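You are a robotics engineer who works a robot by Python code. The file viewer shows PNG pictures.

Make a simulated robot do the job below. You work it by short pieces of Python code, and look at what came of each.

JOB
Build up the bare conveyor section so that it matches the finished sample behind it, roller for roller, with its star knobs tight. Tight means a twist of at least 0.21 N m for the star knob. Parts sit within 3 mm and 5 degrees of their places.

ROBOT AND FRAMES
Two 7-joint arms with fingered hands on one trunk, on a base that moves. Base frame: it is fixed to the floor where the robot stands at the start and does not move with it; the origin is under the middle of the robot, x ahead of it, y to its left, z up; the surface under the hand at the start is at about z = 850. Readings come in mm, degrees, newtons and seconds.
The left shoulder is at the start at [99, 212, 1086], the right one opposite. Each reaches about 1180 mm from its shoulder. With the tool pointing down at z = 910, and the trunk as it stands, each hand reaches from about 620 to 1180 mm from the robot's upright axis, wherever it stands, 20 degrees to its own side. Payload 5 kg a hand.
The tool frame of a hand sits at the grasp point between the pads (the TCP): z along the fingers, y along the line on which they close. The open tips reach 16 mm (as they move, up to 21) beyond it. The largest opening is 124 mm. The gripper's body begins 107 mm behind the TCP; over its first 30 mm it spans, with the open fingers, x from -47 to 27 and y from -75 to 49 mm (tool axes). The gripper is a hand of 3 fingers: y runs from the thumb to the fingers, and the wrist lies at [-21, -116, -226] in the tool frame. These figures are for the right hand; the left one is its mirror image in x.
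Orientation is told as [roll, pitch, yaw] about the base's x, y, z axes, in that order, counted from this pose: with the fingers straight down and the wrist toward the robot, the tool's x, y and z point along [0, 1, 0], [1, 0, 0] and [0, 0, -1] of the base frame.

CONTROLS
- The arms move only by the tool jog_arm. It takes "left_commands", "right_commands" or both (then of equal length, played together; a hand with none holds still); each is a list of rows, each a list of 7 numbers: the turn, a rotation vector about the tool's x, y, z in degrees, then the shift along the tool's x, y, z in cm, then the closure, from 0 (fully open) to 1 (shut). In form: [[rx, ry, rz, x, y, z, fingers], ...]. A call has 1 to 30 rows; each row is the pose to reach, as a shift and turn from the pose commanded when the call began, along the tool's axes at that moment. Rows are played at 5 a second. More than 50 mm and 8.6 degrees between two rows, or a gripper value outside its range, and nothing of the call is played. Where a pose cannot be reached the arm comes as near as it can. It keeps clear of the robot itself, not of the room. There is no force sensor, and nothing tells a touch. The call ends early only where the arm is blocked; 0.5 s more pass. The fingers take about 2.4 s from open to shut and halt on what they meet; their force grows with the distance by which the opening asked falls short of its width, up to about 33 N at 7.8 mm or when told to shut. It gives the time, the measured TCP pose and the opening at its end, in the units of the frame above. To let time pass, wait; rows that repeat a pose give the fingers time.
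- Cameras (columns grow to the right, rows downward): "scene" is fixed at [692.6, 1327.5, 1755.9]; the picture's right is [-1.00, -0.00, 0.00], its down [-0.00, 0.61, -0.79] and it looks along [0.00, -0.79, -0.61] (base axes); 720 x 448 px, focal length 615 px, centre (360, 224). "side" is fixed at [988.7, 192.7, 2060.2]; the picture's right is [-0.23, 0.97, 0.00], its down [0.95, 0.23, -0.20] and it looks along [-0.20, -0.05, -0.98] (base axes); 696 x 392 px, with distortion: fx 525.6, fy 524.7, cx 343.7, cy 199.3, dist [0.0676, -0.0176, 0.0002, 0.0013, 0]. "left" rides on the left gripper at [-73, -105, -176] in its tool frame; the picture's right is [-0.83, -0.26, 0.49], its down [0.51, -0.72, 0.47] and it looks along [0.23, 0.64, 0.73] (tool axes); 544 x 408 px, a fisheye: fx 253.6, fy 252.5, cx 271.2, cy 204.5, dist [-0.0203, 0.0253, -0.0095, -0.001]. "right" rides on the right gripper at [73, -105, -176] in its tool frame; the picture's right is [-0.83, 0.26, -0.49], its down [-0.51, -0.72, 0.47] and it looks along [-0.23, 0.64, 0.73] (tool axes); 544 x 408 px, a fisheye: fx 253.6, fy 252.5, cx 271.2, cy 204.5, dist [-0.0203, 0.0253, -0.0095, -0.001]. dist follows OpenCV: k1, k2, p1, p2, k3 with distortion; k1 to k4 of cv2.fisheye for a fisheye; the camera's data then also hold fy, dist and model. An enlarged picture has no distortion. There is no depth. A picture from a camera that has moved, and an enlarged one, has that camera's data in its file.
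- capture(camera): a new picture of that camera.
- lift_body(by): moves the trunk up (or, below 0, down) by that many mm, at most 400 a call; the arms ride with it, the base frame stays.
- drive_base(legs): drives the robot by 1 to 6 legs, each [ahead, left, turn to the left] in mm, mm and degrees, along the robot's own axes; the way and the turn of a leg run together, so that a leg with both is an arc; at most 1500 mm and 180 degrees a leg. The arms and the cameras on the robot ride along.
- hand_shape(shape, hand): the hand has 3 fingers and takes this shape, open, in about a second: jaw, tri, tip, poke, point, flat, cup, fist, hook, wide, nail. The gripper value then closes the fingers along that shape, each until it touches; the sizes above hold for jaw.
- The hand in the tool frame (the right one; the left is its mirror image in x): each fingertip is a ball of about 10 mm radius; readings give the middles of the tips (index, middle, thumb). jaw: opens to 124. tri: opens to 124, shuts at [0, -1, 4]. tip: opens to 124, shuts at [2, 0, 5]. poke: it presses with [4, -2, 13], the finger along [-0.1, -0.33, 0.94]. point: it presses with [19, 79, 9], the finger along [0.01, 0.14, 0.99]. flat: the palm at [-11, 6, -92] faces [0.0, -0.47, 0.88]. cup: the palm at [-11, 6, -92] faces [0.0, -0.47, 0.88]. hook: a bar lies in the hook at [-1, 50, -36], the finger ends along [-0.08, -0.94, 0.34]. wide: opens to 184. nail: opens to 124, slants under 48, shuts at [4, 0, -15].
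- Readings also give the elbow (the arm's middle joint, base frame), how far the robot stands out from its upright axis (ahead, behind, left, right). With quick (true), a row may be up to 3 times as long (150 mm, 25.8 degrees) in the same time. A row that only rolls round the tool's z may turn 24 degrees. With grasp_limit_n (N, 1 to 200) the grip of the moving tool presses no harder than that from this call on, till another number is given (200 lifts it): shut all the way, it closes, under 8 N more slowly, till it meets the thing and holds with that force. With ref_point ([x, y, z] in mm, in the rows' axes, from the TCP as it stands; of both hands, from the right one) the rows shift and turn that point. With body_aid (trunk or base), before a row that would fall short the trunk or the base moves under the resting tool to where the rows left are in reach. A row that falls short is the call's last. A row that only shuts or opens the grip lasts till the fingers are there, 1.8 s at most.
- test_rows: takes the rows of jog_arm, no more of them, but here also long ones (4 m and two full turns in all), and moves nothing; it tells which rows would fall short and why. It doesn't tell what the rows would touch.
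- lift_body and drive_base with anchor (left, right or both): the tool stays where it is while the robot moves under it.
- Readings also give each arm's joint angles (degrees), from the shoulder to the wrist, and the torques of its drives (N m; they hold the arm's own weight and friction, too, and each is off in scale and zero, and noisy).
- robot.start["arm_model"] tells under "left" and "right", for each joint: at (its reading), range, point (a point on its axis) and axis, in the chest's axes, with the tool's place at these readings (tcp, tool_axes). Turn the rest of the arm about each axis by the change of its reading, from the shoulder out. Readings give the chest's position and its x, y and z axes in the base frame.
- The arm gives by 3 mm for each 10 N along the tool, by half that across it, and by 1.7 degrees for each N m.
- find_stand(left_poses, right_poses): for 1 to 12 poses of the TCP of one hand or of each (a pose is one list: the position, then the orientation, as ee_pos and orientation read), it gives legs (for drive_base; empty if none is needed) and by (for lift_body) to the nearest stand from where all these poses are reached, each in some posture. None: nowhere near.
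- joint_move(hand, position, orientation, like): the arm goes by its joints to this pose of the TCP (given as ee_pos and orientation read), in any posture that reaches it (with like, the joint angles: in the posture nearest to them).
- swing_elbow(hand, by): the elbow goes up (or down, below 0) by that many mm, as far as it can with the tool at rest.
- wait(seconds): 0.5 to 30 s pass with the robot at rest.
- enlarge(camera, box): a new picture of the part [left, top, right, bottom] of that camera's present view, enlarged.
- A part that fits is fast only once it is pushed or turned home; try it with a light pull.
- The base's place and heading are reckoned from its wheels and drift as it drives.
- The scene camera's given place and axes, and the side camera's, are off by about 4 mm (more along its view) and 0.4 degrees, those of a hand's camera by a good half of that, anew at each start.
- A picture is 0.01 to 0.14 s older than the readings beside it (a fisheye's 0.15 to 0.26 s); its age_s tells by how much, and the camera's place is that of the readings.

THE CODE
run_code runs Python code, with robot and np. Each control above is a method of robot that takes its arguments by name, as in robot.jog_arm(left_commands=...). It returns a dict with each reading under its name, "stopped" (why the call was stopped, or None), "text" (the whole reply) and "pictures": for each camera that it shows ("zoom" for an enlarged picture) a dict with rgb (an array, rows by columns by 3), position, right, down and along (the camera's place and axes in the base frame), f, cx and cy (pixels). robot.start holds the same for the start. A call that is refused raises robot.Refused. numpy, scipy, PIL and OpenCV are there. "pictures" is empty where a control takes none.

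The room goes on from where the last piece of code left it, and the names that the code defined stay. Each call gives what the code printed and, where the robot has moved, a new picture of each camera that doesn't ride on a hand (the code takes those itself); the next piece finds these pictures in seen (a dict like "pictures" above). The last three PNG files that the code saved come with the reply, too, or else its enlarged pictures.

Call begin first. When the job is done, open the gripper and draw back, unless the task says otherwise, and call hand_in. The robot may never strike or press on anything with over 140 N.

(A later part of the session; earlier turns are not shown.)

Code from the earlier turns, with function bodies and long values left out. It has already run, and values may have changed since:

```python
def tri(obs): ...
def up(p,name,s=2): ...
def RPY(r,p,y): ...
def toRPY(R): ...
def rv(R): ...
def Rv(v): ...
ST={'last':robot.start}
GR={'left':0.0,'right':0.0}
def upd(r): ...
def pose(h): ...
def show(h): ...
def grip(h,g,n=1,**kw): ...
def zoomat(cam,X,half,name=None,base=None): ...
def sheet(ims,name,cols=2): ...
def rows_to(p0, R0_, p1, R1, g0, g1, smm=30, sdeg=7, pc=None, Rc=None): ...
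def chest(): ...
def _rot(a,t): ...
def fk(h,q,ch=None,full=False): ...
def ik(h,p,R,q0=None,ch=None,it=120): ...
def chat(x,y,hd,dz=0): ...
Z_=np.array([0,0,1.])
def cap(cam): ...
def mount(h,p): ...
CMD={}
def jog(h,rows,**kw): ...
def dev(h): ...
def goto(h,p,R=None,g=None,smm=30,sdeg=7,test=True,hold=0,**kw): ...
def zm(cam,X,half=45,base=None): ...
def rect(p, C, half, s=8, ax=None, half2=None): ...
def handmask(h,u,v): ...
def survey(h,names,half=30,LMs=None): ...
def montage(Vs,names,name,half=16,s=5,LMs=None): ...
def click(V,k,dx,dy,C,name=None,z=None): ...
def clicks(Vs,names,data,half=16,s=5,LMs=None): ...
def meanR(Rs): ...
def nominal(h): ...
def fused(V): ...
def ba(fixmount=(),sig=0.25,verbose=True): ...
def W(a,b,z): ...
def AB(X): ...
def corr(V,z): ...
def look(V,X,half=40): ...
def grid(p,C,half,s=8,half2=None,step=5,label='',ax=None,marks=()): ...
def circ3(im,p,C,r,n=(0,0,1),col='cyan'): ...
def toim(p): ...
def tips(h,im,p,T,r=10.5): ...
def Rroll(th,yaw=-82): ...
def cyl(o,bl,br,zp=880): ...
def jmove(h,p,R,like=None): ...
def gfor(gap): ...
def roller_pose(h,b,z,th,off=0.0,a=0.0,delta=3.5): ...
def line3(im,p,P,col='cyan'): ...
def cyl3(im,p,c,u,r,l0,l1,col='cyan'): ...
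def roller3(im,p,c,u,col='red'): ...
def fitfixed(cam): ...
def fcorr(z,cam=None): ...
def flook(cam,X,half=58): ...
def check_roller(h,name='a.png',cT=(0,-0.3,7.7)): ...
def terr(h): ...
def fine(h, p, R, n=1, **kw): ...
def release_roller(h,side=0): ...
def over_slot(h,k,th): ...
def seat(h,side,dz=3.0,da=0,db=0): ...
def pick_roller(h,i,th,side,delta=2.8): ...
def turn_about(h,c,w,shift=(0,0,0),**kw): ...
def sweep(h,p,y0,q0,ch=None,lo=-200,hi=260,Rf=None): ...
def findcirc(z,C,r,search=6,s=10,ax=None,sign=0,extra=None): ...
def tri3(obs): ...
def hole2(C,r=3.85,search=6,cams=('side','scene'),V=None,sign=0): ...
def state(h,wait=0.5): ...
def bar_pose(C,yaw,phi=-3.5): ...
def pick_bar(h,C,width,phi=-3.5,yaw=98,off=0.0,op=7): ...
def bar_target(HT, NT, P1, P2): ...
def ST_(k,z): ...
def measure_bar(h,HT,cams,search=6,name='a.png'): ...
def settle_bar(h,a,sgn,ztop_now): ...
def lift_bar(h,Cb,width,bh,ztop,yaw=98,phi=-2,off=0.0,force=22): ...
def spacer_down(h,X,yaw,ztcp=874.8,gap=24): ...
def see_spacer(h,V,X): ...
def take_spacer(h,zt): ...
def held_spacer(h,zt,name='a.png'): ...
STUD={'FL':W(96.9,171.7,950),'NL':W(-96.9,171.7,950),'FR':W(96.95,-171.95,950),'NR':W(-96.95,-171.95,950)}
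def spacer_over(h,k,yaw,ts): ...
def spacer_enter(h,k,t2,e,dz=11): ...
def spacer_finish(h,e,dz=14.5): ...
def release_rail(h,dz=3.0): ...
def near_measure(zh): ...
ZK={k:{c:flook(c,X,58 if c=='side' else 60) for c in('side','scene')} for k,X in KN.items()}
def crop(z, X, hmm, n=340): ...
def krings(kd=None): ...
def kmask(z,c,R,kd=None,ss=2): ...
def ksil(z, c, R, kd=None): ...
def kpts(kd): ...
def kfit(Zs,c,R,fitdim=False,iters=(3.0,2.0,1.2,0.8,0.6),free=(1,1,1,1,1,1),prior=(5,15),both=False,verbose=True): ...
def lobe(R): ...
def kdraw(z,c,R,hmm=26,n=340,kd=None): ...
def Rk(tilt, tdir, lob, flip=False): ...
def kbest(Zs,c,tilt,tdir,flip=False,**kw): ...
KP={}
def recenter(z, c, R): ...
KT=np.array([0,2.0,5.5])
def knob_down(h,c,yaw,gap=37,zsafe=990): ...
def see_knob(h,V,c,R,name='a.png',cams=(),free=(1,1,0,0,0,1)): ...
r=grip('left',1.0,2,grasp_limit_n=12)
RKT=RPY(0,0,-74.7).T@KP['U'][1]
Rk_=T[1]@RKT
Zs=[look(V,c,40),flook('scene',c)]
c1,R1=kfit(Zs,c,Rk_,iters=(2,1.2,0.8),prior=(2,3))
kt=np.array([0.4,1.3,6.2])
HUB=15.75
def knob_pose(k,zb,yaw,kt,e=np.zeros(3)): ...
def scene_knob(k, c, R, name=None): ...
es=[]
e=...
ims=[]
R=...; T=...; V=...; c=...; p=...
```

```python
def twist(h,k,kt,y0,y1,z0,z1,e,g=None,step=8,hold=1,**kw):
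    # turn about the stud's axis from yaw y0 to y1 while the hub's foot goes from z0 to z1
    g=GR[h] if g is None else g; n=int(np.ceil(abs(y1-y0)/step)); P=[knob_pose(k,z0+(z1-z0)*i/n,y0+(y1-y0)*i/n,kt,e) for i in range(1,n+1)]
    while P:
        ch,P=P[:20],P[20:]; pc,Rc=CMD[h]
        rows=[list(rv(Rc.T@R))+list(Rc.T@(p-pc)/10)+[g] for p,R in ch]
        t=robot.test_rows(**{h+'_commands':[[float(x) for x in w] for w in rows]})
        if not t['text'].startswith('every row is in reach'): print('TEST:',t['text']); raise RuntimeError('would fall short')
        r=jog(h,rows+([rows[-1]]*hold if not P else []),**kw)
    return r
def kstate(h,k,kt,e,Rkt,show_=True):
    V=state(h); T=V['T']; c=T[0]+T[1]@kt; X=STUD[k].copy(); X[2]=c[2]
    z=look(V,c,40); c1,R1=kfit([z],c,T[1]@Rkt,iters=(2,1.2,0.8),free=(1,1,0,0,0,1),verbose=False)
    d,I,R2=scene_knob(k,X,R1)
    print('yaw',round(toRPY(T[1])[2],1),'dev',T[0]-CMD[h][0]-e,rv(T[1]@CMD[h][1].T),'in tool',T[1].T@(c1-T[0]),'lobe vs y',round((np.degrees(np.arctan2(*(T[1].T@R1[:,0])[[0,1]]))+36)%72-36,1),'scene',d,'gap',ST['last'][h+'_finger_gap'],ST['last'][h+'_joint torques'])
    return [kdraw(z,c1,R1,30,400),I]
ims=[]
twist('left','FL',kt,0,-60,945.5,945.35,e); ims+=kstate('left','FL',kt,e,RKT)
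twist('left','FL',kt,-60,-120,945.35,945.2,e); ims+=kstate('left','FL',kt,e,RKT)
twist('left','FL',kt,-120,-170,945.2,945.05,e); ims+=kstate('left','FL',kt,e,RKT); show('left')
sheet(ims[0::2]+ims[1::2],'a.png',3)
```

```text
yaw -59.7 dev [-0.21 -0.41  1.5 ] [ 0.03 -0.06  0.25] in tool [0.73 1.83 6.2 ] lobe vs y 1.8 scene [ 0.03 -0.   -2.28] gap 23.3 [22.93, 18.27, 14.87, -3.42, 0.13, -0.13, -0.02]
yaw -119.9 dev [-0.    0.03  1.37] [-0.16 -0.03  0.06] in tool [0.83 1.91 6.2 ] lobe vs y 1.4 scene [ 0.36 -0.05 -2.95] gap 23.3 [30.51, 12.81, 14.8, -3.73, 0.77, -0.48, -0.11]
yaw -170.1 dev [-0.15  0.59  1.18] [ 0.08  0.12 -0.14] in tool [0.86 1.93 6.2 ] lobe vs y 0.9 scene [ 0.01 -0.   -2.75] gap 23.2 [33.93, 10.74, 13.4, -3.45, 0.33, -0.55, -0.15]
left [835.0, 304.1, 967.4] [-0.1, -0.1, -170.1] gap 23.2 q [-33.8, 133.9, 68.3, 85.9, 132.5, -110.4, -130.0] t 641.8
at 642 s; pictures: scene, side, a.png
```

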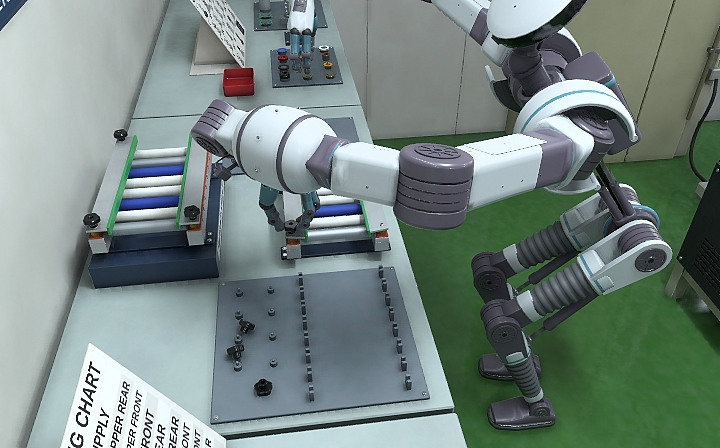

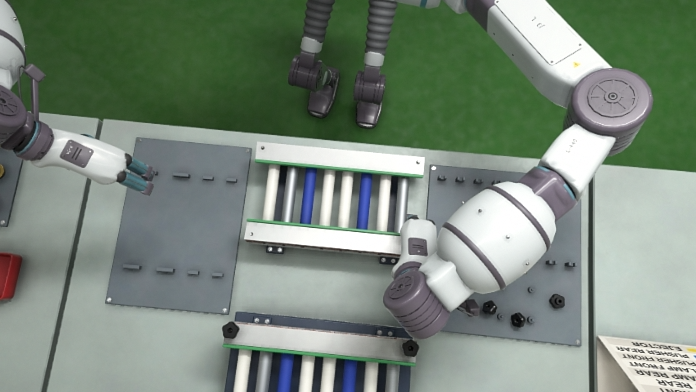

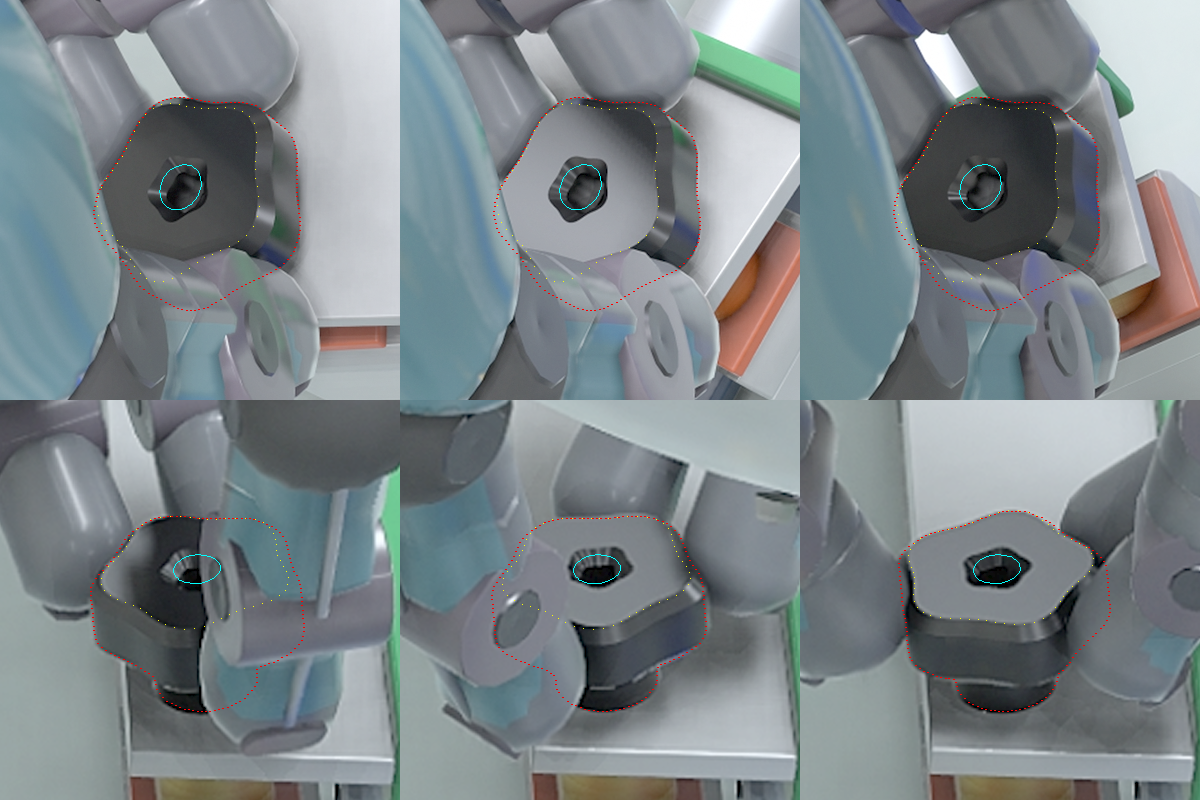

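```python
p,R=knob_pose('FL',948.3,-170,kt,e); goto('left',p,R,hold=1,test=False); ims=kstate('left','FL',kt,e,RKT)
p,R=knob_pose('FL',946.6,-170,kt,e); goto('left',p,R,hold=1,test=False)
grip('left',gfor(38),2); ims+=kstate('left','FL',kt,e,RKT)
sheet(ims[0::2]+ims[1::2],'a.png',2)
```

```text
yaw -170.1 dev [ 0.    1.49 -2.08] [ 0.11  0.15 -0.07] in tool [0.79 1.49 6.2 ] lobe vs y 1.1 scene [ 0.01 -0.   -2.71] gap 22.9 [36.55, 9.34, 15.84, -4.14, 0.74, -1.37, 0.02]
yaw -170.0 dev [-0.45  1.28 -0.91] [ 0.11  0.15 -0.04] in tool [0.99 2.03 6.2 ] lobe vs y 1.1 scene [ 0.04 -0.01 -2.7 ] gap 38.5 [35.41, 9.36, 14.72, -3.98, 0.63, -1.09, -0.05]
at 645 s; pictures: scene, side, a.png
```

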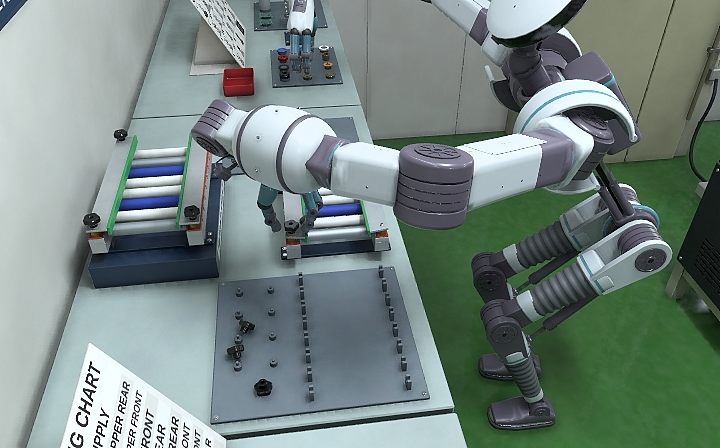

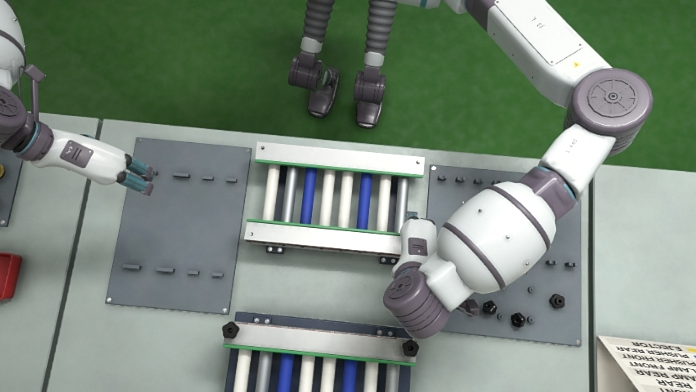

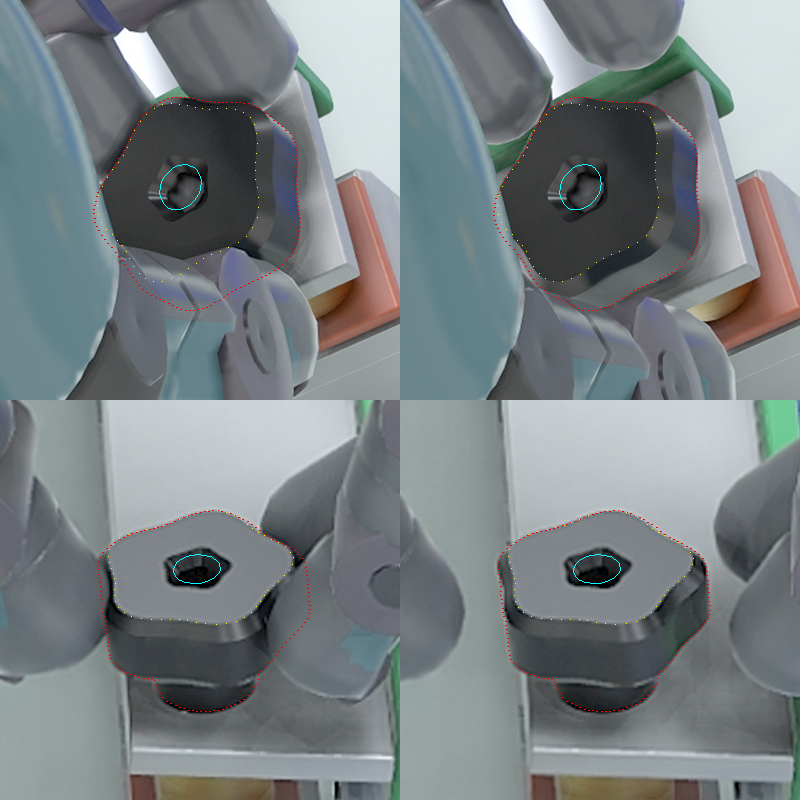

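```python
kt=np.array([0.5,1.6,6.2]); e=np.array([0.4,0.0,0.4])
def kmeas(h,k,kt,e,Rkt,scene=True):
    V=state(h); T=V['T']; c=T[0]+T[1]@kt; X=STUD[k].copy(); X[2]=c[2]
    z=look(V,c,40); c1,R1=kfit([z],c,T[1]@Rkt,iters=(2,1.2,0.8),free=(1,1,0,0,0,1),verbose=False)
    lag=(np.degrees(np.arctan2(*(T[1].T@R1[:,0])[[0,1]]))+36)%72-36; ims=[kdraw(z,c1,R1,30,400)]; d=np.zeros(3)
    if scene: d,I,R2=scene_knob(k,X,R1); ims.append(I)
    print('yaw',round(toRPY(T[1])[2],1),'dev',T[0]-CMD[h][0]-e,rv(T[1]@CMD[h][1].T),'in tool',(T[1].T@(c1-T[0]))[:2],'lag',round(lag,1),'z',round(d[2],2),'gap',ST['last'][h+'_finger_gap'],ST['last'][h+'_joint torques'][3:])
    return lag,d[2],ims
def stroke(h,k,kt,e,ynow,y0,y1,zb,force=12):
    twist(h,k,kt,ynow,y0,zb,zb,e,g=gfor(38),step=8.4,hold=0)
    grip(h,1.0,2,grasp_limit_n=force); z1=zb-(y0-y1)/360
    twist(h,k,kt,y0,y1,zb,z1,e); return z1
zb=947.3
for i in range(7):
    zb=stroke('left','FL',kt,e,-170,-26,-170,zb)
    lag,z,ims=kmeas('left','FL',kt,e,RKT); print('   expected',round(zb-950,2))
    if abs(lag)>6 or abs(z+950-zb)>0.6: break
    grip('left',gfor(38),1)
sheet(ims,'a.png')
```

```text
yaw -170.0 dev [ 0.65  0.7  -0.25] [ 0.2   0.14 -0.04] in tool [-0.3   1.32] lag 2.2 z -3.09 gap 23.5 [-3.61, 0.26, -1.3, 0.0]
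   expected -3.1
yaw -170.1 dev [ 0.04  0.52 -0.74] [-0.13  0.16 -0.15] in tool [0.62 1.48] lag 1.4 z -3.53 gap 24.2 [-4.66, 0.38, -1.03, -0.09]
   expected -3.5
yaw -170.0 dev [ 0.22 -0.55  0.39] [-0.03  0.03  0.04] in tool [0.02 0.97] lag 4.1 z -3.88 gap 22.7 [-4.67, 0.38, -0.95, -0.05]
   expected -3.9
yaw -170.1 dev [ 0.3  -0.58  0.4 ] [ 0.16  0.28 -0.12] in tool [-0.01  1.18] lag 3.4 z -4.36 gap 20.9 [-4.63, 0.69, -0.54, -0.19]
   expected -4.3
yaw -170.0 dev [-0.18  0.07 -0.65] [-0.02  0.2   0.04] in tool [0.08 1.17] lag 4.0 z -4.68 gap 22.6 [-3.89, 0.55, -0.9, -0.02]
   expected -4.7
yaw -170.1 dev [-0.2   0.73  0.26] [-0.09  0.31 -0.11] in tool [0.51 0.86] lag 4.1 z -5.06 gap 21.3 [-4.34, 0.72, -0.61, -0.21]
   expected -5.1
yaw -170.0 dev [-0.28 -0.84  0.17] [-0.32  0.4   0.02] in tool [0.04 1.37] lag 5.8 z -5.55 gap 23.1 [-3.7, 1.34, -1.0, -0.12]
   expected -5.5
at 725 s; pictures: scene, side, a.png
```

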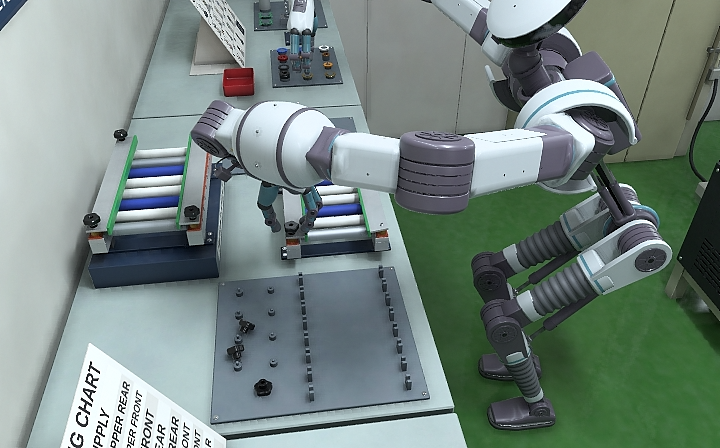

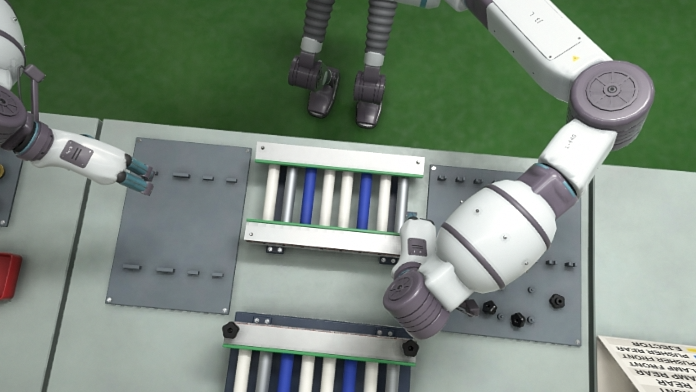

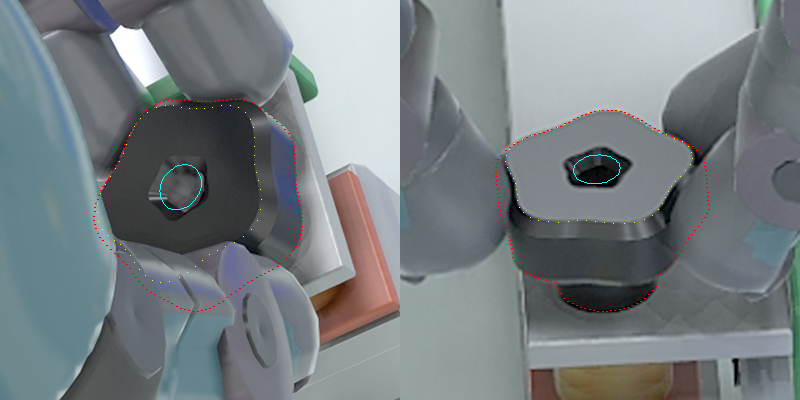

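```python
def steps(h,k,kt,e,ynow,y0,y1,zb,force=12,step=24,stop=7,Rkt=None):
    grip(h,gfor(38),1)
    twist(h,k,kt,ynow,y0,zb,zb,e,g=gfor(38),step=8.4,hold=0)
    grip(h,1.0,2,grasp_limit_n=force); lag0,_,ims=kmeas(h,k,kt,e,RKT,False); y=y0; lag=lag0
    while y>y1+0.1:
        y2=max(y1,y-step); z2=zb-(y-y2)/360; twist(h,k,kt,y,y2,zb,z2,e); y,zb=y2,z2
        lag,_,ims=kmeas(h,k,kt,e,Rv([0,0,-lag])@RKT,False)
        if lag-lag0>stop: print('lagging'); return y,zb,lag,True
    return y,zb,lag,False
kt=np.array([0.2,1.3,6.2]); y=-170; lag=5.8
for i in range(3):
    y0=y+lag+144
    y,zb,lag,seated=steps('left','FL',kt,e,y,y0,-168,zb); print('zb',zb)
    if seated: break
lag,z,ims=kmeas('left','FL',kt,e,Rv([0,0,-lag])@RKT); sheet(ims,'a.png')
```

```text
yaw -20.3 dev [0.39 0.15 0.3 ] [-0.  -0.1 -0.1] in tool [0.41 1.48] lag -0.4 z 0.0 gap 23.3 [-5.84, -0.66, 0.75, 0.03]
yaw -44.2 dev [-0.37  0.51 -0.52] [-0.37 -0.25  0.05] in tool [-0.29  1.13] lag 1.3 z 0.0 gap 23.2 [-3.4, 0.35, 0.97, 0.06]
yaw -68.0 dev [-0.31  0.31 -0.53] [-0.15 -0.27  0.18] in tool [0.21 1.54] lag 1.3 z 0.0 gap 23.0 [-3.42, 0.64, 0.55, -0.01]
yaw -92.2 dev [-0.36  0.17 -0.66] [-0.37 -0.08 -0.02] in tool [0.36 1.37] lag 0.4 z 0.0 gap 23.1 [-3.24, 1.19, 0.06, 0.0]
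yaw -116.2 dev [ 0.05  0.37 -0.38] [-0.03  0.03 -0.01] in tool [0.3  1.41] lag 0.8 z 0.0 gap 23.1 [-3.53, 1.44, -0.38, 0.05]
yaw -140.1 dev [-0.02  0.04 -0.54] [-0.05  0.21  0.12] in tool [0.24 1.4 ] lag 0.7 z 0.0 gap 23.1 [-3.93, 1.18, -0.74, -0.02]
yaw -164.1 dev [ 0.06 -0.34  0.02] [-0.02  0.12  0.13] in tool [0.13 1.29] lag 1.1 z 0.0 gap 23.0 [-3.86, 1.23, -1.02, 0.01]
yaw -168.0 dev [ 0.3   0.16 -0.69] [0.06 0.21 0.01] in tool [0.02 1.29] lag 1.5 z 0.0 gap 23.0 [-3.64, 1.4, -0.94, -0.16]
zb 944.0894444444442
yaw -22.7 dev [-0.23  0.54 -0.79] [-0.29  0.02 -0.25] in tool [0.07 2.33] lag -0.8 z 0.0 gap 23.8 [-5.01, -0.47, 1.09, 0.01]
yaw -46.5 dev [-0.19 -0.13 -0.97] [ 0.05 -0.4  -0.07] in tool [0.25 2.04] lag 1.7 z 0.0 gap 23.7 [-2.64, 0.93, 0.95, 0.03]
yaw -70.8 dev [ 0.55  0.27 -1.64] [-0.1   0.06 -0.32] in tool [0.25 1.72] lag 1.6 z 0.0 gap 23.7 [-2.79, 1.67, 0.39, 0.11]
yaw -94.5 dev [ 0.72  0.99 -1.6 ] [0.   0.07 0.01] in tool [0.08 1.94] lag 2.7 z 0.0 gap 23.7 [-3.79, 1.16, -0.48, 0.07]
yaw -118.4 dev [ 0.26  0.36 -1.33] [-0.06  0.34  0.02] in tool [0.02 1.88] lag 3.8 z 0.0 gap 23.7 [-3.59, 1.58, -0.82, -0.02]
yaw -142.3 dev [ 0.78  0.38 -0.56] [-0.11  0.04  0.21] in tool [-0.15  1.83] lag 3.6 z 0.0 gap 22.2 [-4.41, 0.96, -1.1, -0.06]
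yaw -166.2 dev [ 0.47 -0.76 -0.88] [0.09 0.03 0.27] in tool [-0.33  1.89] lag 5.4 z 0.0 gap 23.2 [-3.79, 1.1, -0.88, -0.13]
yaw -168.0 dev [ 0.83 -0.75 -0.88] [ 0.01 -0.    0.04] in tool [-0.2   1.81] lag 5.4 z 0.0 gap 23.2 [-3.99, 0.73, -1.29, -0.1]
zb 943.6851843403851
yaw -18.7 dev [-0.72  0.24 -0.52] [ 0.15  0.16 -0.05] in tool [0.53 2.19] lag 0.1 z 0.0 gap 23.3 [-5.88, -0.6, 0.87, -0.04]
yaw -42.4 dev [0.08 0.71 0.06] [-0.26 -0.17  0.26] in tool [-0.51  2.04] lag 6.9 z 0.0 gap 25.0 [-3.38, 0.42, 1.07, 0.0]
yaw -66.4 dev [ 0.51 -0.13  0.16] [-0.05 -0.2   0.26] in tool [0.18 1.87] lag 6.2 z 0.0 gap 23.8 [-2.9, 1.14, 0.57, -0.15]
yaw -90.6 dev [0.73 0.64 0.1 ] [-0.19 -0.16 -0.  ] in tool [0.33 1.85] lag 9.0 z 0.0 gap 23.8 [-2.52, 1.5, -0.26, -0.2]
lagging
zb 943.485184340385
yaw -90.6 dev [0.73 0.64 0.1 ] [-0.19 -0.16 -0.  ] in tool [0.3 1.8] lag 9.2 z -6.4 gap 23.7 [-1.88, 1.42, -0.24, -0.19]
at 771 s; pictures: scene, side, a.png
```

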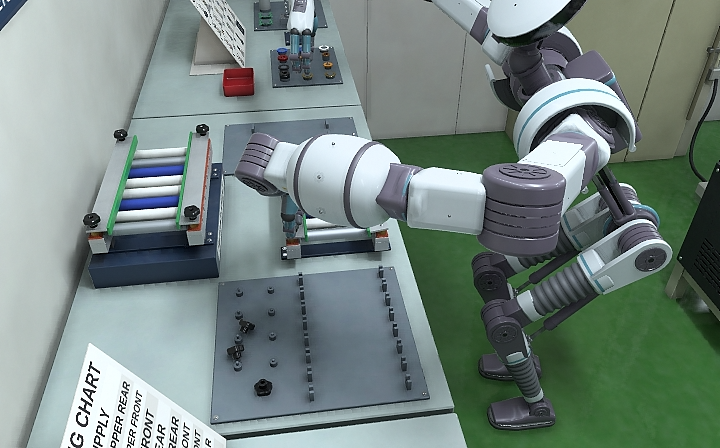

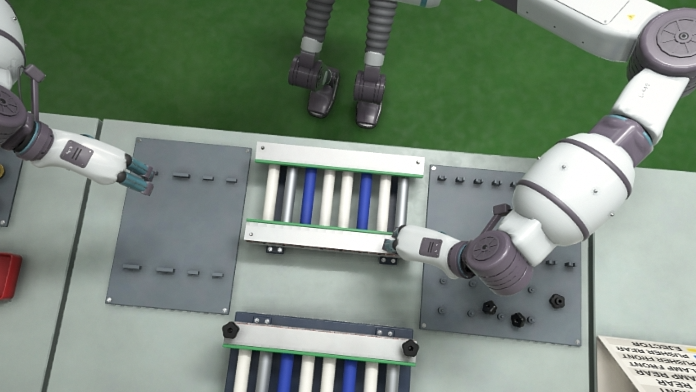

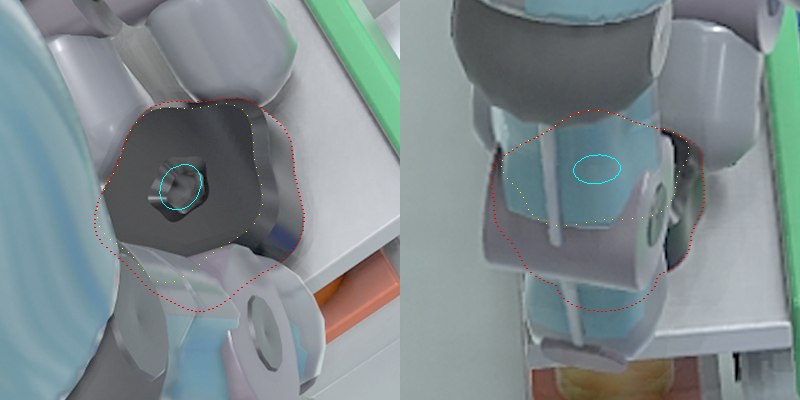

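```python
def tavg(h,n=10):
    Tq=[]
    for i in range(n): r=upd(robot.wait(seconds=0.5)); Tq.append(r[h+'_joint torques'])
    Tq=np.array(Tq); return Tq.mean(0),Tq.std(0,ddof=1),Tq
SG=np.array([0.6,0.6,0.5,0.4,0.15,0.15,0.05])
def wrench(h,dt):
    p,R,P,J=fk(h,ST['last'][h+'_joint angles'],None,True); J=J.copy(); J[:3]/=1000
    A=J.T/SG[:,None]; pr=np.diag(1/np.array([10,10,10,0.15,0.15,2.0])); H=A.T@A+pr@pr
    w=np.linalg.solve(H,A.T@(dt/SG)); return w,np.sqrt(np.diag(np.linalg.inv(H)))[5]
m1,s1,_=tavg('left',10); grip('left',gfor(38),1); m0,s0,_=tavg('left',10)
print(m1,s1); print(m0,s0); print(m1-m0,wrench('left',m1-m0))
lag,z,ims=kmeas('left','FL',kt,e,Rv([0,0,-9])@RKT,False)
```

```text
[26.58 18.35 15.74 -2.29  1.48 -0.1  -0.13] [0.33 0.35 0.26 0.28 0.05 0.06 0.04]
[27.98 16.86 15.72 -4.18  1.01 -0.08 -0.04] [0.33 0.31 0.41 0.34 0.06 0.04 0.05]
[-1.4   1.49  0.02  1.89  0.47 -0.01 -0.09] (array([-0.66, -3.49, -1.88,  0.02,  0.01, -0.2 ]), np.float64(0.09923123621347922))
yaw -90.8 dev [-0.26  0.08 -1.01] [-0.2  -0.17 -0.18] in tool [0.73 1.43] lag 9.2 z 0.0 gap 38.1 [-4.6, 1.03, 0.05, -0.07]
at 784 s; pictures: scene, side, 1722_zoom.png
```

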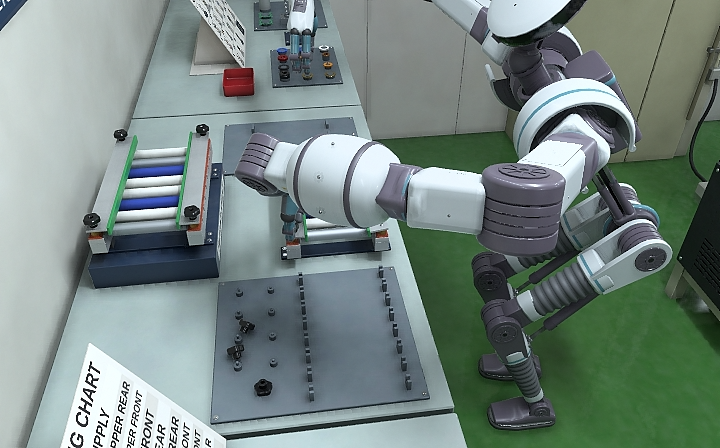

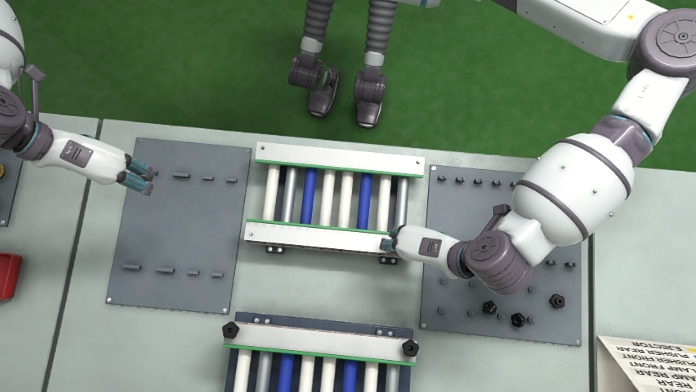

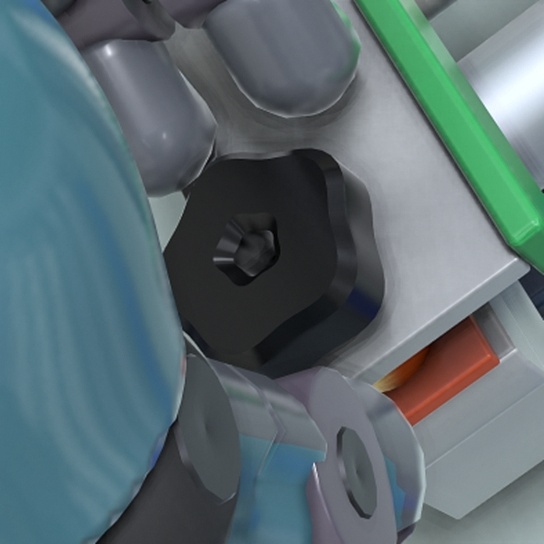

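```python
def tighten(h,k,kt,e,ynow,y0,zb,force=25,step=10,nmax=7,target=0.5,ymin=-170):
    grip(h,gfor(38),1)
    twist(h,k,kt,ynow,y0+6,zb,zb,e,g=gfor(38),step=8.4,hold=0); twist(h,k,kt,y0+6,y0,zb,zb,e,g=gfor(38))
    grip(h,1.0,3,grasp_limit_n=force); lag,_,ims=kmeas(h,k,kt,e,RKT,False); y=y0; a0=y+lag; aprev=a0
    for i in range(nmax):
        if y-step<ymin: break
        twist(h,k,kt,y,y-step,zb,zb-step/360,e); y-=step; zb-=step/360
        lag,_,ims=kmeas(h,k,kt,e,Rv([0,0,-lag-2])@RKT,False); print('    knob turned',round(a0-y-lag,1))
        if aprev-(y+lag)<0.35*step or lag>16: break
        aprev=y+lag
    m1,s1,Tq=tavg(h,8); lag2,_,ims=kmeas(h,k,kt,e,Rv([0,0,-lag])@RKT,False); grip(h,gfor(38),1); m0,s0,_=tavg(h,8)
    print('torque change',m1-m0,'wrench',wrench(h,m1-m0))
    lag,_,ims=kmeas(h,k,kt,e,Rv([0,0,-lag2])@RKT,False); sheet(ims,'a.png'); print('knob at',y+lag); return y,zb,lag
y,zb,lag=tighten('left','FL',kt,e,-90.6,-81.4,943.6)
```

```text
yaw -81.5 dev [-0.57  0.04 -0.68] [ 0.12 -0.11 -0.12] in tool [0.69 1.88] lag -0.1 z 0.0 gap 23.0 [-3.15, 1.31, -0.05, 0.06]
yaw -91.1 dev [ 0.22 -0.22 -0.89] [-0.13 -0.1   0.29] in tool [-0.07  2.11] lag 8.6 z 0.0 gap 22.0 [-2.55, 1.52, -0.86, -0.01]
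    knob turned 1.3
yaw -90.9 dev [-0.21 -0.05 -1.1 ] [-0.09 -0.04  0.46] in tool [0.77 1.99] lag 5.1 z 0.0 gap 21.2 [-3.35, 1.03, -0.24, -0.21]
torque change [-0.51  0.4   0.01  1.09  0.23 -0.26 -0.07] wrench (array([-1.14, -1.12, -0.49,  0.01, -0.01, -0.16]), np.float64(0.09867296711000621))
yaw -91.3 dev [-0.45 -0.39 -0.31] [-0.07 -0.13  0.11] in tool [0.71 1.39] lag 6.5 z 0.0 gap 38.3 [-4.21, 1.07, -0.13, -0.03]
knob at -84.94063462371076
at 800 s; pictures: scene, side, a.png
```

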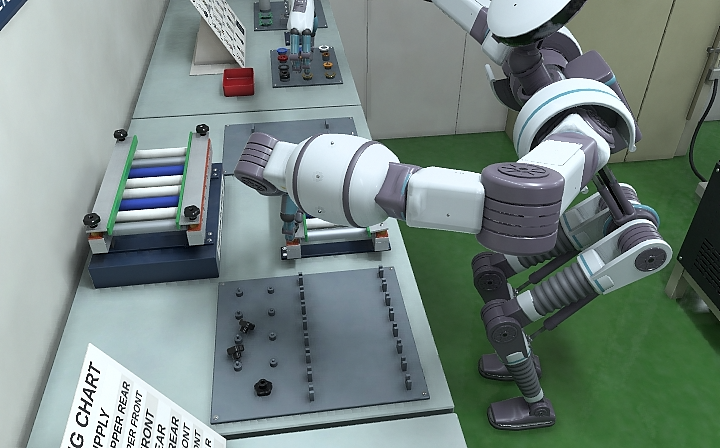

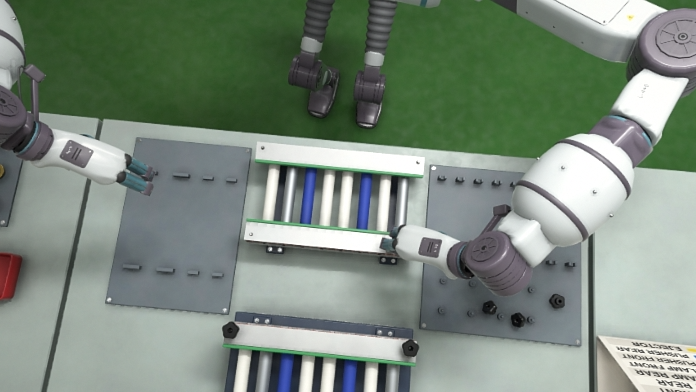

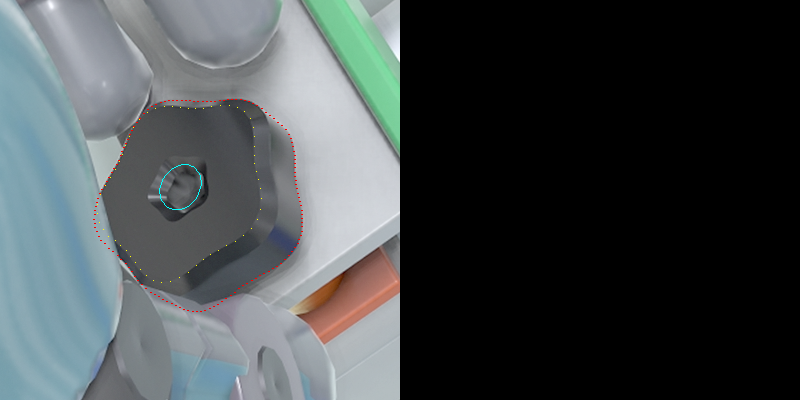

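```python
def tighten(h,k,kt,e,ynow,y0,zb,force=33,step=8,nmax=7,lagmax=20,ymin=-170):
    grip(h,gfor(38),1)
    twist(h,k,kt,ynow,y0+6,zb,zb,e,g=gfor(38),step=8.4,hold=0); twist(h,k,kt,y0+6,y0,zb,zb,e,g=gfor(38))
    mo,_,_=tavg(h,4)
    grip(h,1.0,3,grasp_limit_n=force); lag,_,ims=kmeas(h,k,kt,e,RKT,False); y=y0; a0=y+lag; IM=list(ims)
    for i in range(nmax):
        if y-step<ymin: break
        twist(h,k,kt,y,y-step,zb,zb-step/720,e); y-=step; zb-=step/720
        lag,_,ims=kmeas(h,k,kt,e,Rv([0,0,-lag-3])@RKT,False); print('    knob turned',round(a0-y-lag,1)); IM+=ims
        if lag>lagmax: break
    m1,s1,Tq=tavg(h,6); lag2,_,ims=kmeas(h,k,kt,e,Rv([0,0,-lag])@RKT,False); grip(h,gfor(38),1); m0,s0,_=tavg(h,8)
    print('torque change',m1-m0,'wrench',wrench(h,m1-m0),Tq[:,6])
    lag,_,ims=kmeas(h,k,kt,e,Rv([0,0,-lag2])@RKT,False); sheet(IM[-5:]+ims,'a.png',3); print('knob at',y+lag); return y,zb,lag
kt=np.array([0.4,1.5,5.3])
y,zb,lag=tighten('left','FL',kt,e,y,-85,943.6)
```

```text
yaw -85.0 dev [-0.74  0.15 -0.09] [ 0.09  0.21 -0.04] in tool [1.43 2.4 ] lag 0.4 z 0.0 gap 23.3 [-4.56, 1.07, 0.29, 0.03]
yaw -92.7 dev [-0.14  1.18 -0.93] [-0.27  0.02  0.31] in tool [0.2  2.19] lag 6.7 z 0.0 gap 21.2 [-2.06, 1.38, -0.9, -0.1]
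    knob turned 1.7
yaw -100.7 dev [-0.14  0.84 -0.55] [-0.25 -0.16  0.3 ] in tool [0.31 2.21] lag 6.6 z 0.0 gap 21.4 [-2.87, 1.73, -0.86, -0.06]
    knob turned 9.9
yaw -108.6 dev [-0.54  0.62 -0.5 ] [-0.35 -0.01  0.39] in tool [0.66 2.08] lag 4.6 z 0.0 gap 20.8 [-2.09, 1.98, -0.85, -0.13]
    knob turned 19.8
yaw -116.7 dev [-0.76  1.25 -1.36] [-0.17 -0.1   0.3 ] in tool [0.77 2.26] lag 4.6 z 0.0 gap 20.8 [-2.93, 1.71, -0.81, -0.16]
    knob turned 27.9
yaw -124.5 dev [ 0.26 -0.36 -0.56] [-0.28 -0.18  0.47] in tool [0.59 2.26] lag 5.0 z 0.0 gap 20.8 [-2.67, 1.71, -0.73, -0.27]
    knob turned 35.4
yaw -132.6 dev [-0.07  0.21 -0.45] [0.01 0.31 0.41] in tool [0.8 2.2] lag 4.5 z 0.0 gap 20.7 [-2.39, 1.89, -1.29, -0.21]
    knob turned 43.9
yaw -140.4 dev [-0.21  1.07 -0.94] [-0.15  0.15  0.59] in tool [1.05 2.23] lag 5.6 z 0.0 gap 20.7 [-3.16, 1.8, -0.95, -0.36]
    knob turned 50.8
yaw -140.4 dev [-0.3   1.27 -0.99] [-0.13  0.18  0.59] in tool [1.3  2.36] lag 5.2 z 0.0 gap 20.7 [-2.96, 1.97, -0.8, -0.32]
torque change [-0.84  2.39  0.81  1.52  0.97  0.13 -0.26] wrench (array([-1.16, -4.17, -0.45, -0.01,  0.06, -0.28]), np.float64(0.0895033157066939)) [-0.23 -0.36 -0.34 -0.29 -0.37 -0.37]
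yaw -140.9 dev [-1.04 -0.13 -1.03] [-0.13  0.2   0.06] in tool [0.6  0.82] lag 5.8 z 0.0 gap 39.4 [-5.01, 0.95, -0.82, -0.02]
knob at -135.1685710093069
at 824 s; pictures: scene, side, a.png
```

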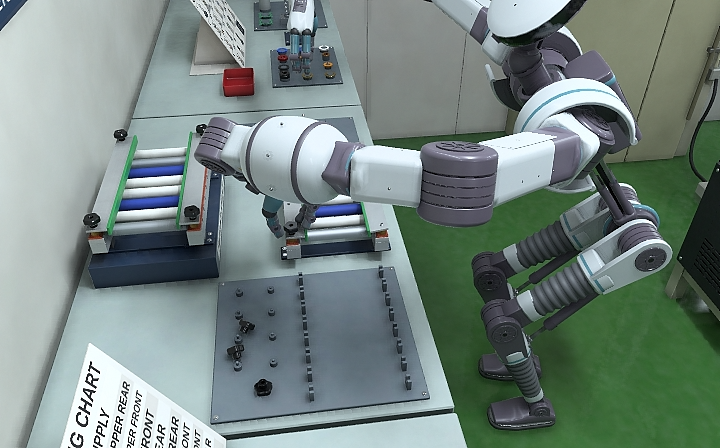

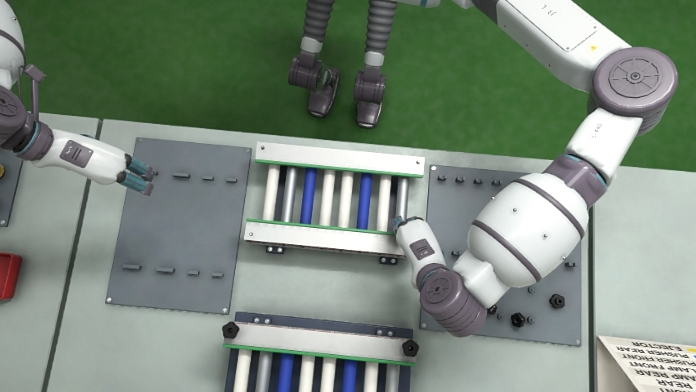

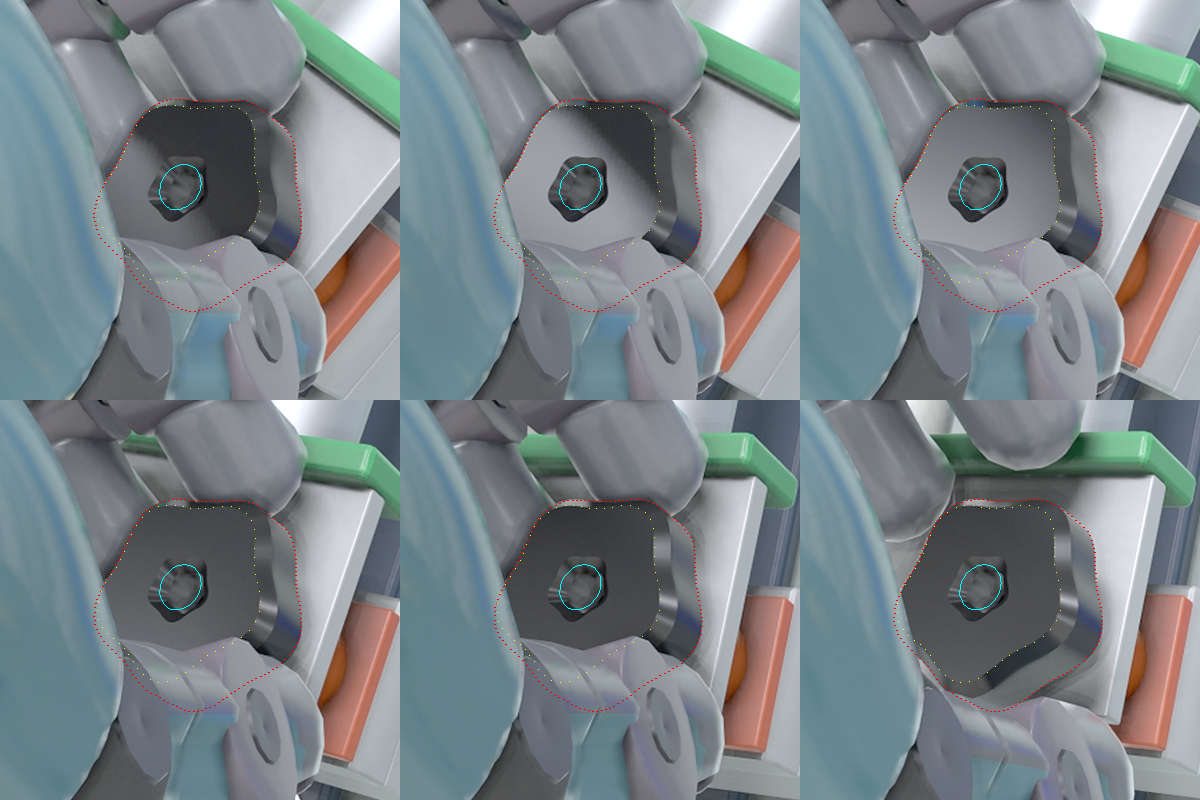

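```python
y,zb,lag=tighten('left','FL',kt,e,y,-63.2,943.4,step=10,nmax=7,lagmax=16)
```

```text
yaw -63.1 dev [ 0.04  0.03 -1.46] [0.01 0.12 0.12] in tool [1.25 1.74] lag 0.5 z 0.0 gap 23.7 [-4.22, 0.52, 0.38, 0.0]
yaw -72.8 dev [ 0.08  0.23 -0.75] [-0.08 -0.14  0.41] in tool [0.29 1.73] lag 9.6 z 0.0 gap 21.4 [-2.79, 1.01, -0.33, 0.0]
    knob turned 0.9
yaw -82.5 dev [ 0.05  0.53 -0.98] [-0.25  0.17  0.71] in tool [0.49 1.78] lag 12.4 z 0.0 gap 21.2 [-2.15, 1.15, -0.68, -0.27]
    knob turned 8.1
yaw -92.6 dev [ 0.55  0.31 -1.23] [-0.24  0.    0.61] in tool [0.34 1.77] lag 8.8 z 0.0 gap 21.3 [-2.7, 0.98, -0.56, -0.31]
    knob turned 21.7
yaw -102.3 dev [ 0.08  0.26 -0.93] [-0.16 -0.26  0.92] in tool [0.42 1.76] lag 8.0 z 0.0 gap 21.3 [-3.23, 0.9, -0.31, -0.27]
    knob turned 32.5
yaw -112.5 dev [ 0.16  0.47 -1.1 ] [-0.24  0.08  0.74] in tool [0.57 1.68] lag 7.6 z 0.0 gap 21.3 [-4.04, 0.99, -0.7, -0.36]
    knob turned 42.9
yaw -122.2 dev [ 0.08  0.05 -0.89] [ 0.02 -0.04  0.98] in tool [0.4  1.62] lag 7.7 z 0.0 gap 21.3 [-2.89, 1.59, -0.59, -0.25]
    knob turned 52.8
yaw -131.9 dev [-0.36 -0.   -0.32] [ 0.07 -0.08  1.29] in tool [0.19 1.28] lag 16.0 z 0.0 gap 21.9 [-4.14, 0.84, -0.73, -0.53]
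    knob turned 54.5
yaw -131.9 dev [-0.53 -0.18 -0.4 ] [ 0.06 -0.1   1.29] in tool [0.41 1.23] lag 15.5 z 0.0 gap 21.9 [-4.14, 0.95, -0.66, -0.67]
torque change [ 0.26  1.24  0.9   0.11 -0.14  0.04 -0.63] wrench (array([ 1.89, -0.73,  0.29,  0.02,  0.01, -0.69]), np.float64(0.08966996842442831)) [-0.52 -0.67 -0.66 -0.62 -0.63 -0.69]
yaw -133.1 dev [ 0.14 -0.27 -0.92] [ 0.16 -0.12  0.12] in tool [0.12 1.1 ] lag 19.6 z 0.0 gap 38.7 [-4.06, 1.03, -0.74, -0.01]
knob at -113.55226014306493
at 850 s; pictures: scene, side, a.png
```

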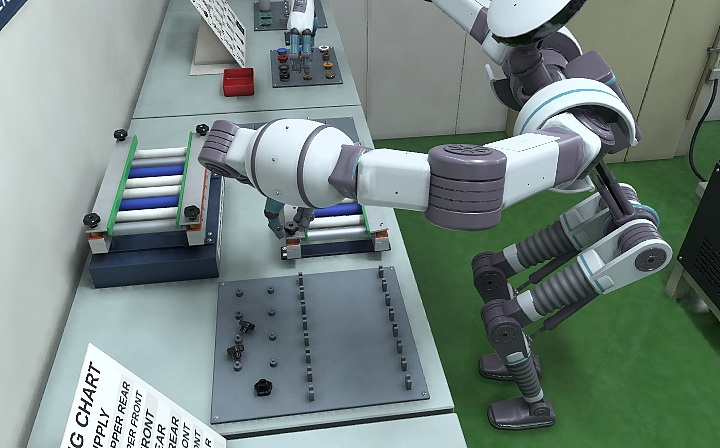

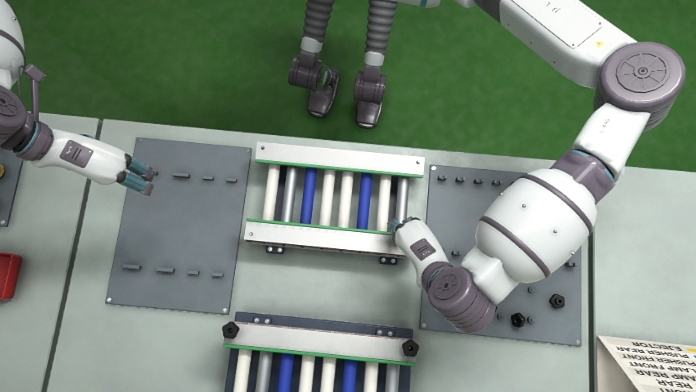

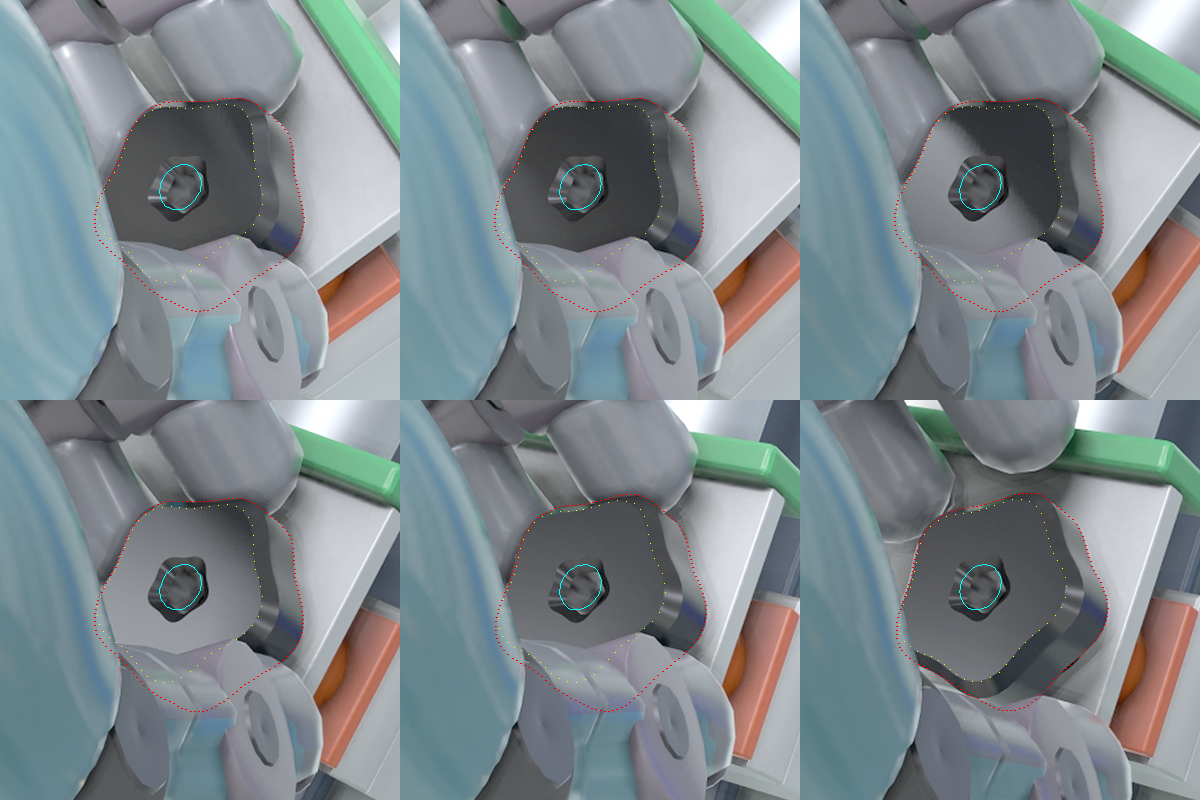

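```python
p,R=CMD['left']; goto('left',p+[0,0,30],R,smm=8); goto('left',p+[0,0,70],R)
goto('left',W(80,330,1030),[0,0,-70]); goto('left',W(-40,480,1060),[0,0,-30])
upd(robot.hand_shape(shape='tip',hand='left')); GR['left']=0
ims=[]
for k in('S1','S2','D'):
    Zs=[flook(c,KP[k][0]) for c in('side','scene')]; old=KP[k]; c1,R1=kfit(Zs,*old,iters=(1.2,0.8),free=(1,1,1,0,0,0)); print('moved',c1-old[0]); ims+=[kdraw(z,*old) for z in Zs]
ims+=[toim(flook('scene',STUD['FL'],35)).resize((546,340)).crop((103,0,443,340))]
sheet(ims,'a.png',4)
PT=np.array([-0.7,-0.5,4.1])
def uplobe(Rk):
    L=[Rk@Rv([0,0,72*i])[:,0] for i in range(5)]; return max(L,key=lambda v:v[2])
def pinch_pose(c,Rk,lean,ysign_yaw,up=2.5):
    n=Rk[:,2]; u=uplobe(Rk); y=np.cross(n,u); y*=np.sign(y@Rv([0,0,ysign_yaw])[:,0])
    v=Z_-y*(y@Z_); v/=np.linalg.norm(v); d=n-v*(n@v); d/=np.linalg.norm(d)
    zt=-(v*np.cos(np.radians(lean))+d*np.sin(np.radians(lean))); R=np.c_[np.cross(y,zt),y,zt]@Rv([-2,0,0])
    return c+u*up-R@PT,R
for k,yw in[('S1',-30),('S2',20)]:
    print(k,uplobe(KP[k][1])); p,R=pinch_pose(*KP[k],20,yw); print(AB(p),toRPY(R),ik('left',p,R))
for yw in(-90,-60,-30,0,30,60,90):
    print(yw,[(ln,(lambda o:(round(o[1]),round(o[2])))(ik('left',W(20,380,878),RPY(0,0,yw)@Rv([0,ln,0])))) for ln in(-60,-35,35,60)])
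```

```text
fit [198.56 356.3  873.96] axis [-0.49 -0.66  0.57] tilt 55.4 lobe 8.7 inl 183 / 280 
moved [-0.1  -0.09  0.31]
fit [218.55 418.33 874.04] axis [ 0.19 -0.81  0.56] tilt 56.1 lobe 32.1 inl 216 / 280 
moved [ 0.02  0.05 -0.  ]
fit [169.46 504.69 864.65] axis [ 0. -0. -1.] tilt 180.0 lobe 63.2 inl 240 / 280 
moved [-0.03  0.04  0.01]
S1 [-0.29  0.68  0.67]
[196.43 357.86 879.11] [ 20.39 -30.31  -7.53] (array([ 44.35,  74.67, -12.13, 119.61,  18.59, -47.83,  43.98]), np.float64(0.001098560105396311), np.float64(24.38693756517189))
S2 [-0.22  0.51  0.83]
[218.62 418.97 880.22] [20.02 -2.81 21.11] (array([-14.46, 116.39,  35.82, 102.36,  56.19, -64.02,  62.2 ]), np.float64(0.0014051447758024471), np.float64(30.60619611380845))
-90 [(-60, (9, 0)), (-35, (0, 14)), (35, (0, 28)), (60, (0, 22))]
-60 [(-60, (0, 6)), (-35, (0, 21)), (35, (0, 16)), (60, (0, 8))]
-30 [(-60, (0, 23)), (-35, (0, 34)), (35, (0, 8)), (60, (0, 1))]
0 [(-60, (0, 40)), (-35, (0, 32)), (35, (0, 8)), (60, (0, 6))]
30 [(-60, (0, 22)), (-35, (0, 17)), (35, (0, 15)), (60, (0, 10))]
60 [(-60, (0, 7)), (-35, (0, 6)), (35, (0, 15)), (60, (0, 5))]
90 [(-60, (1, 0)), (-35, (0, 4)), (35, (0, 11)), (60, (0, 3))]
at 859 s; pictures: scene, side, a.png
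```

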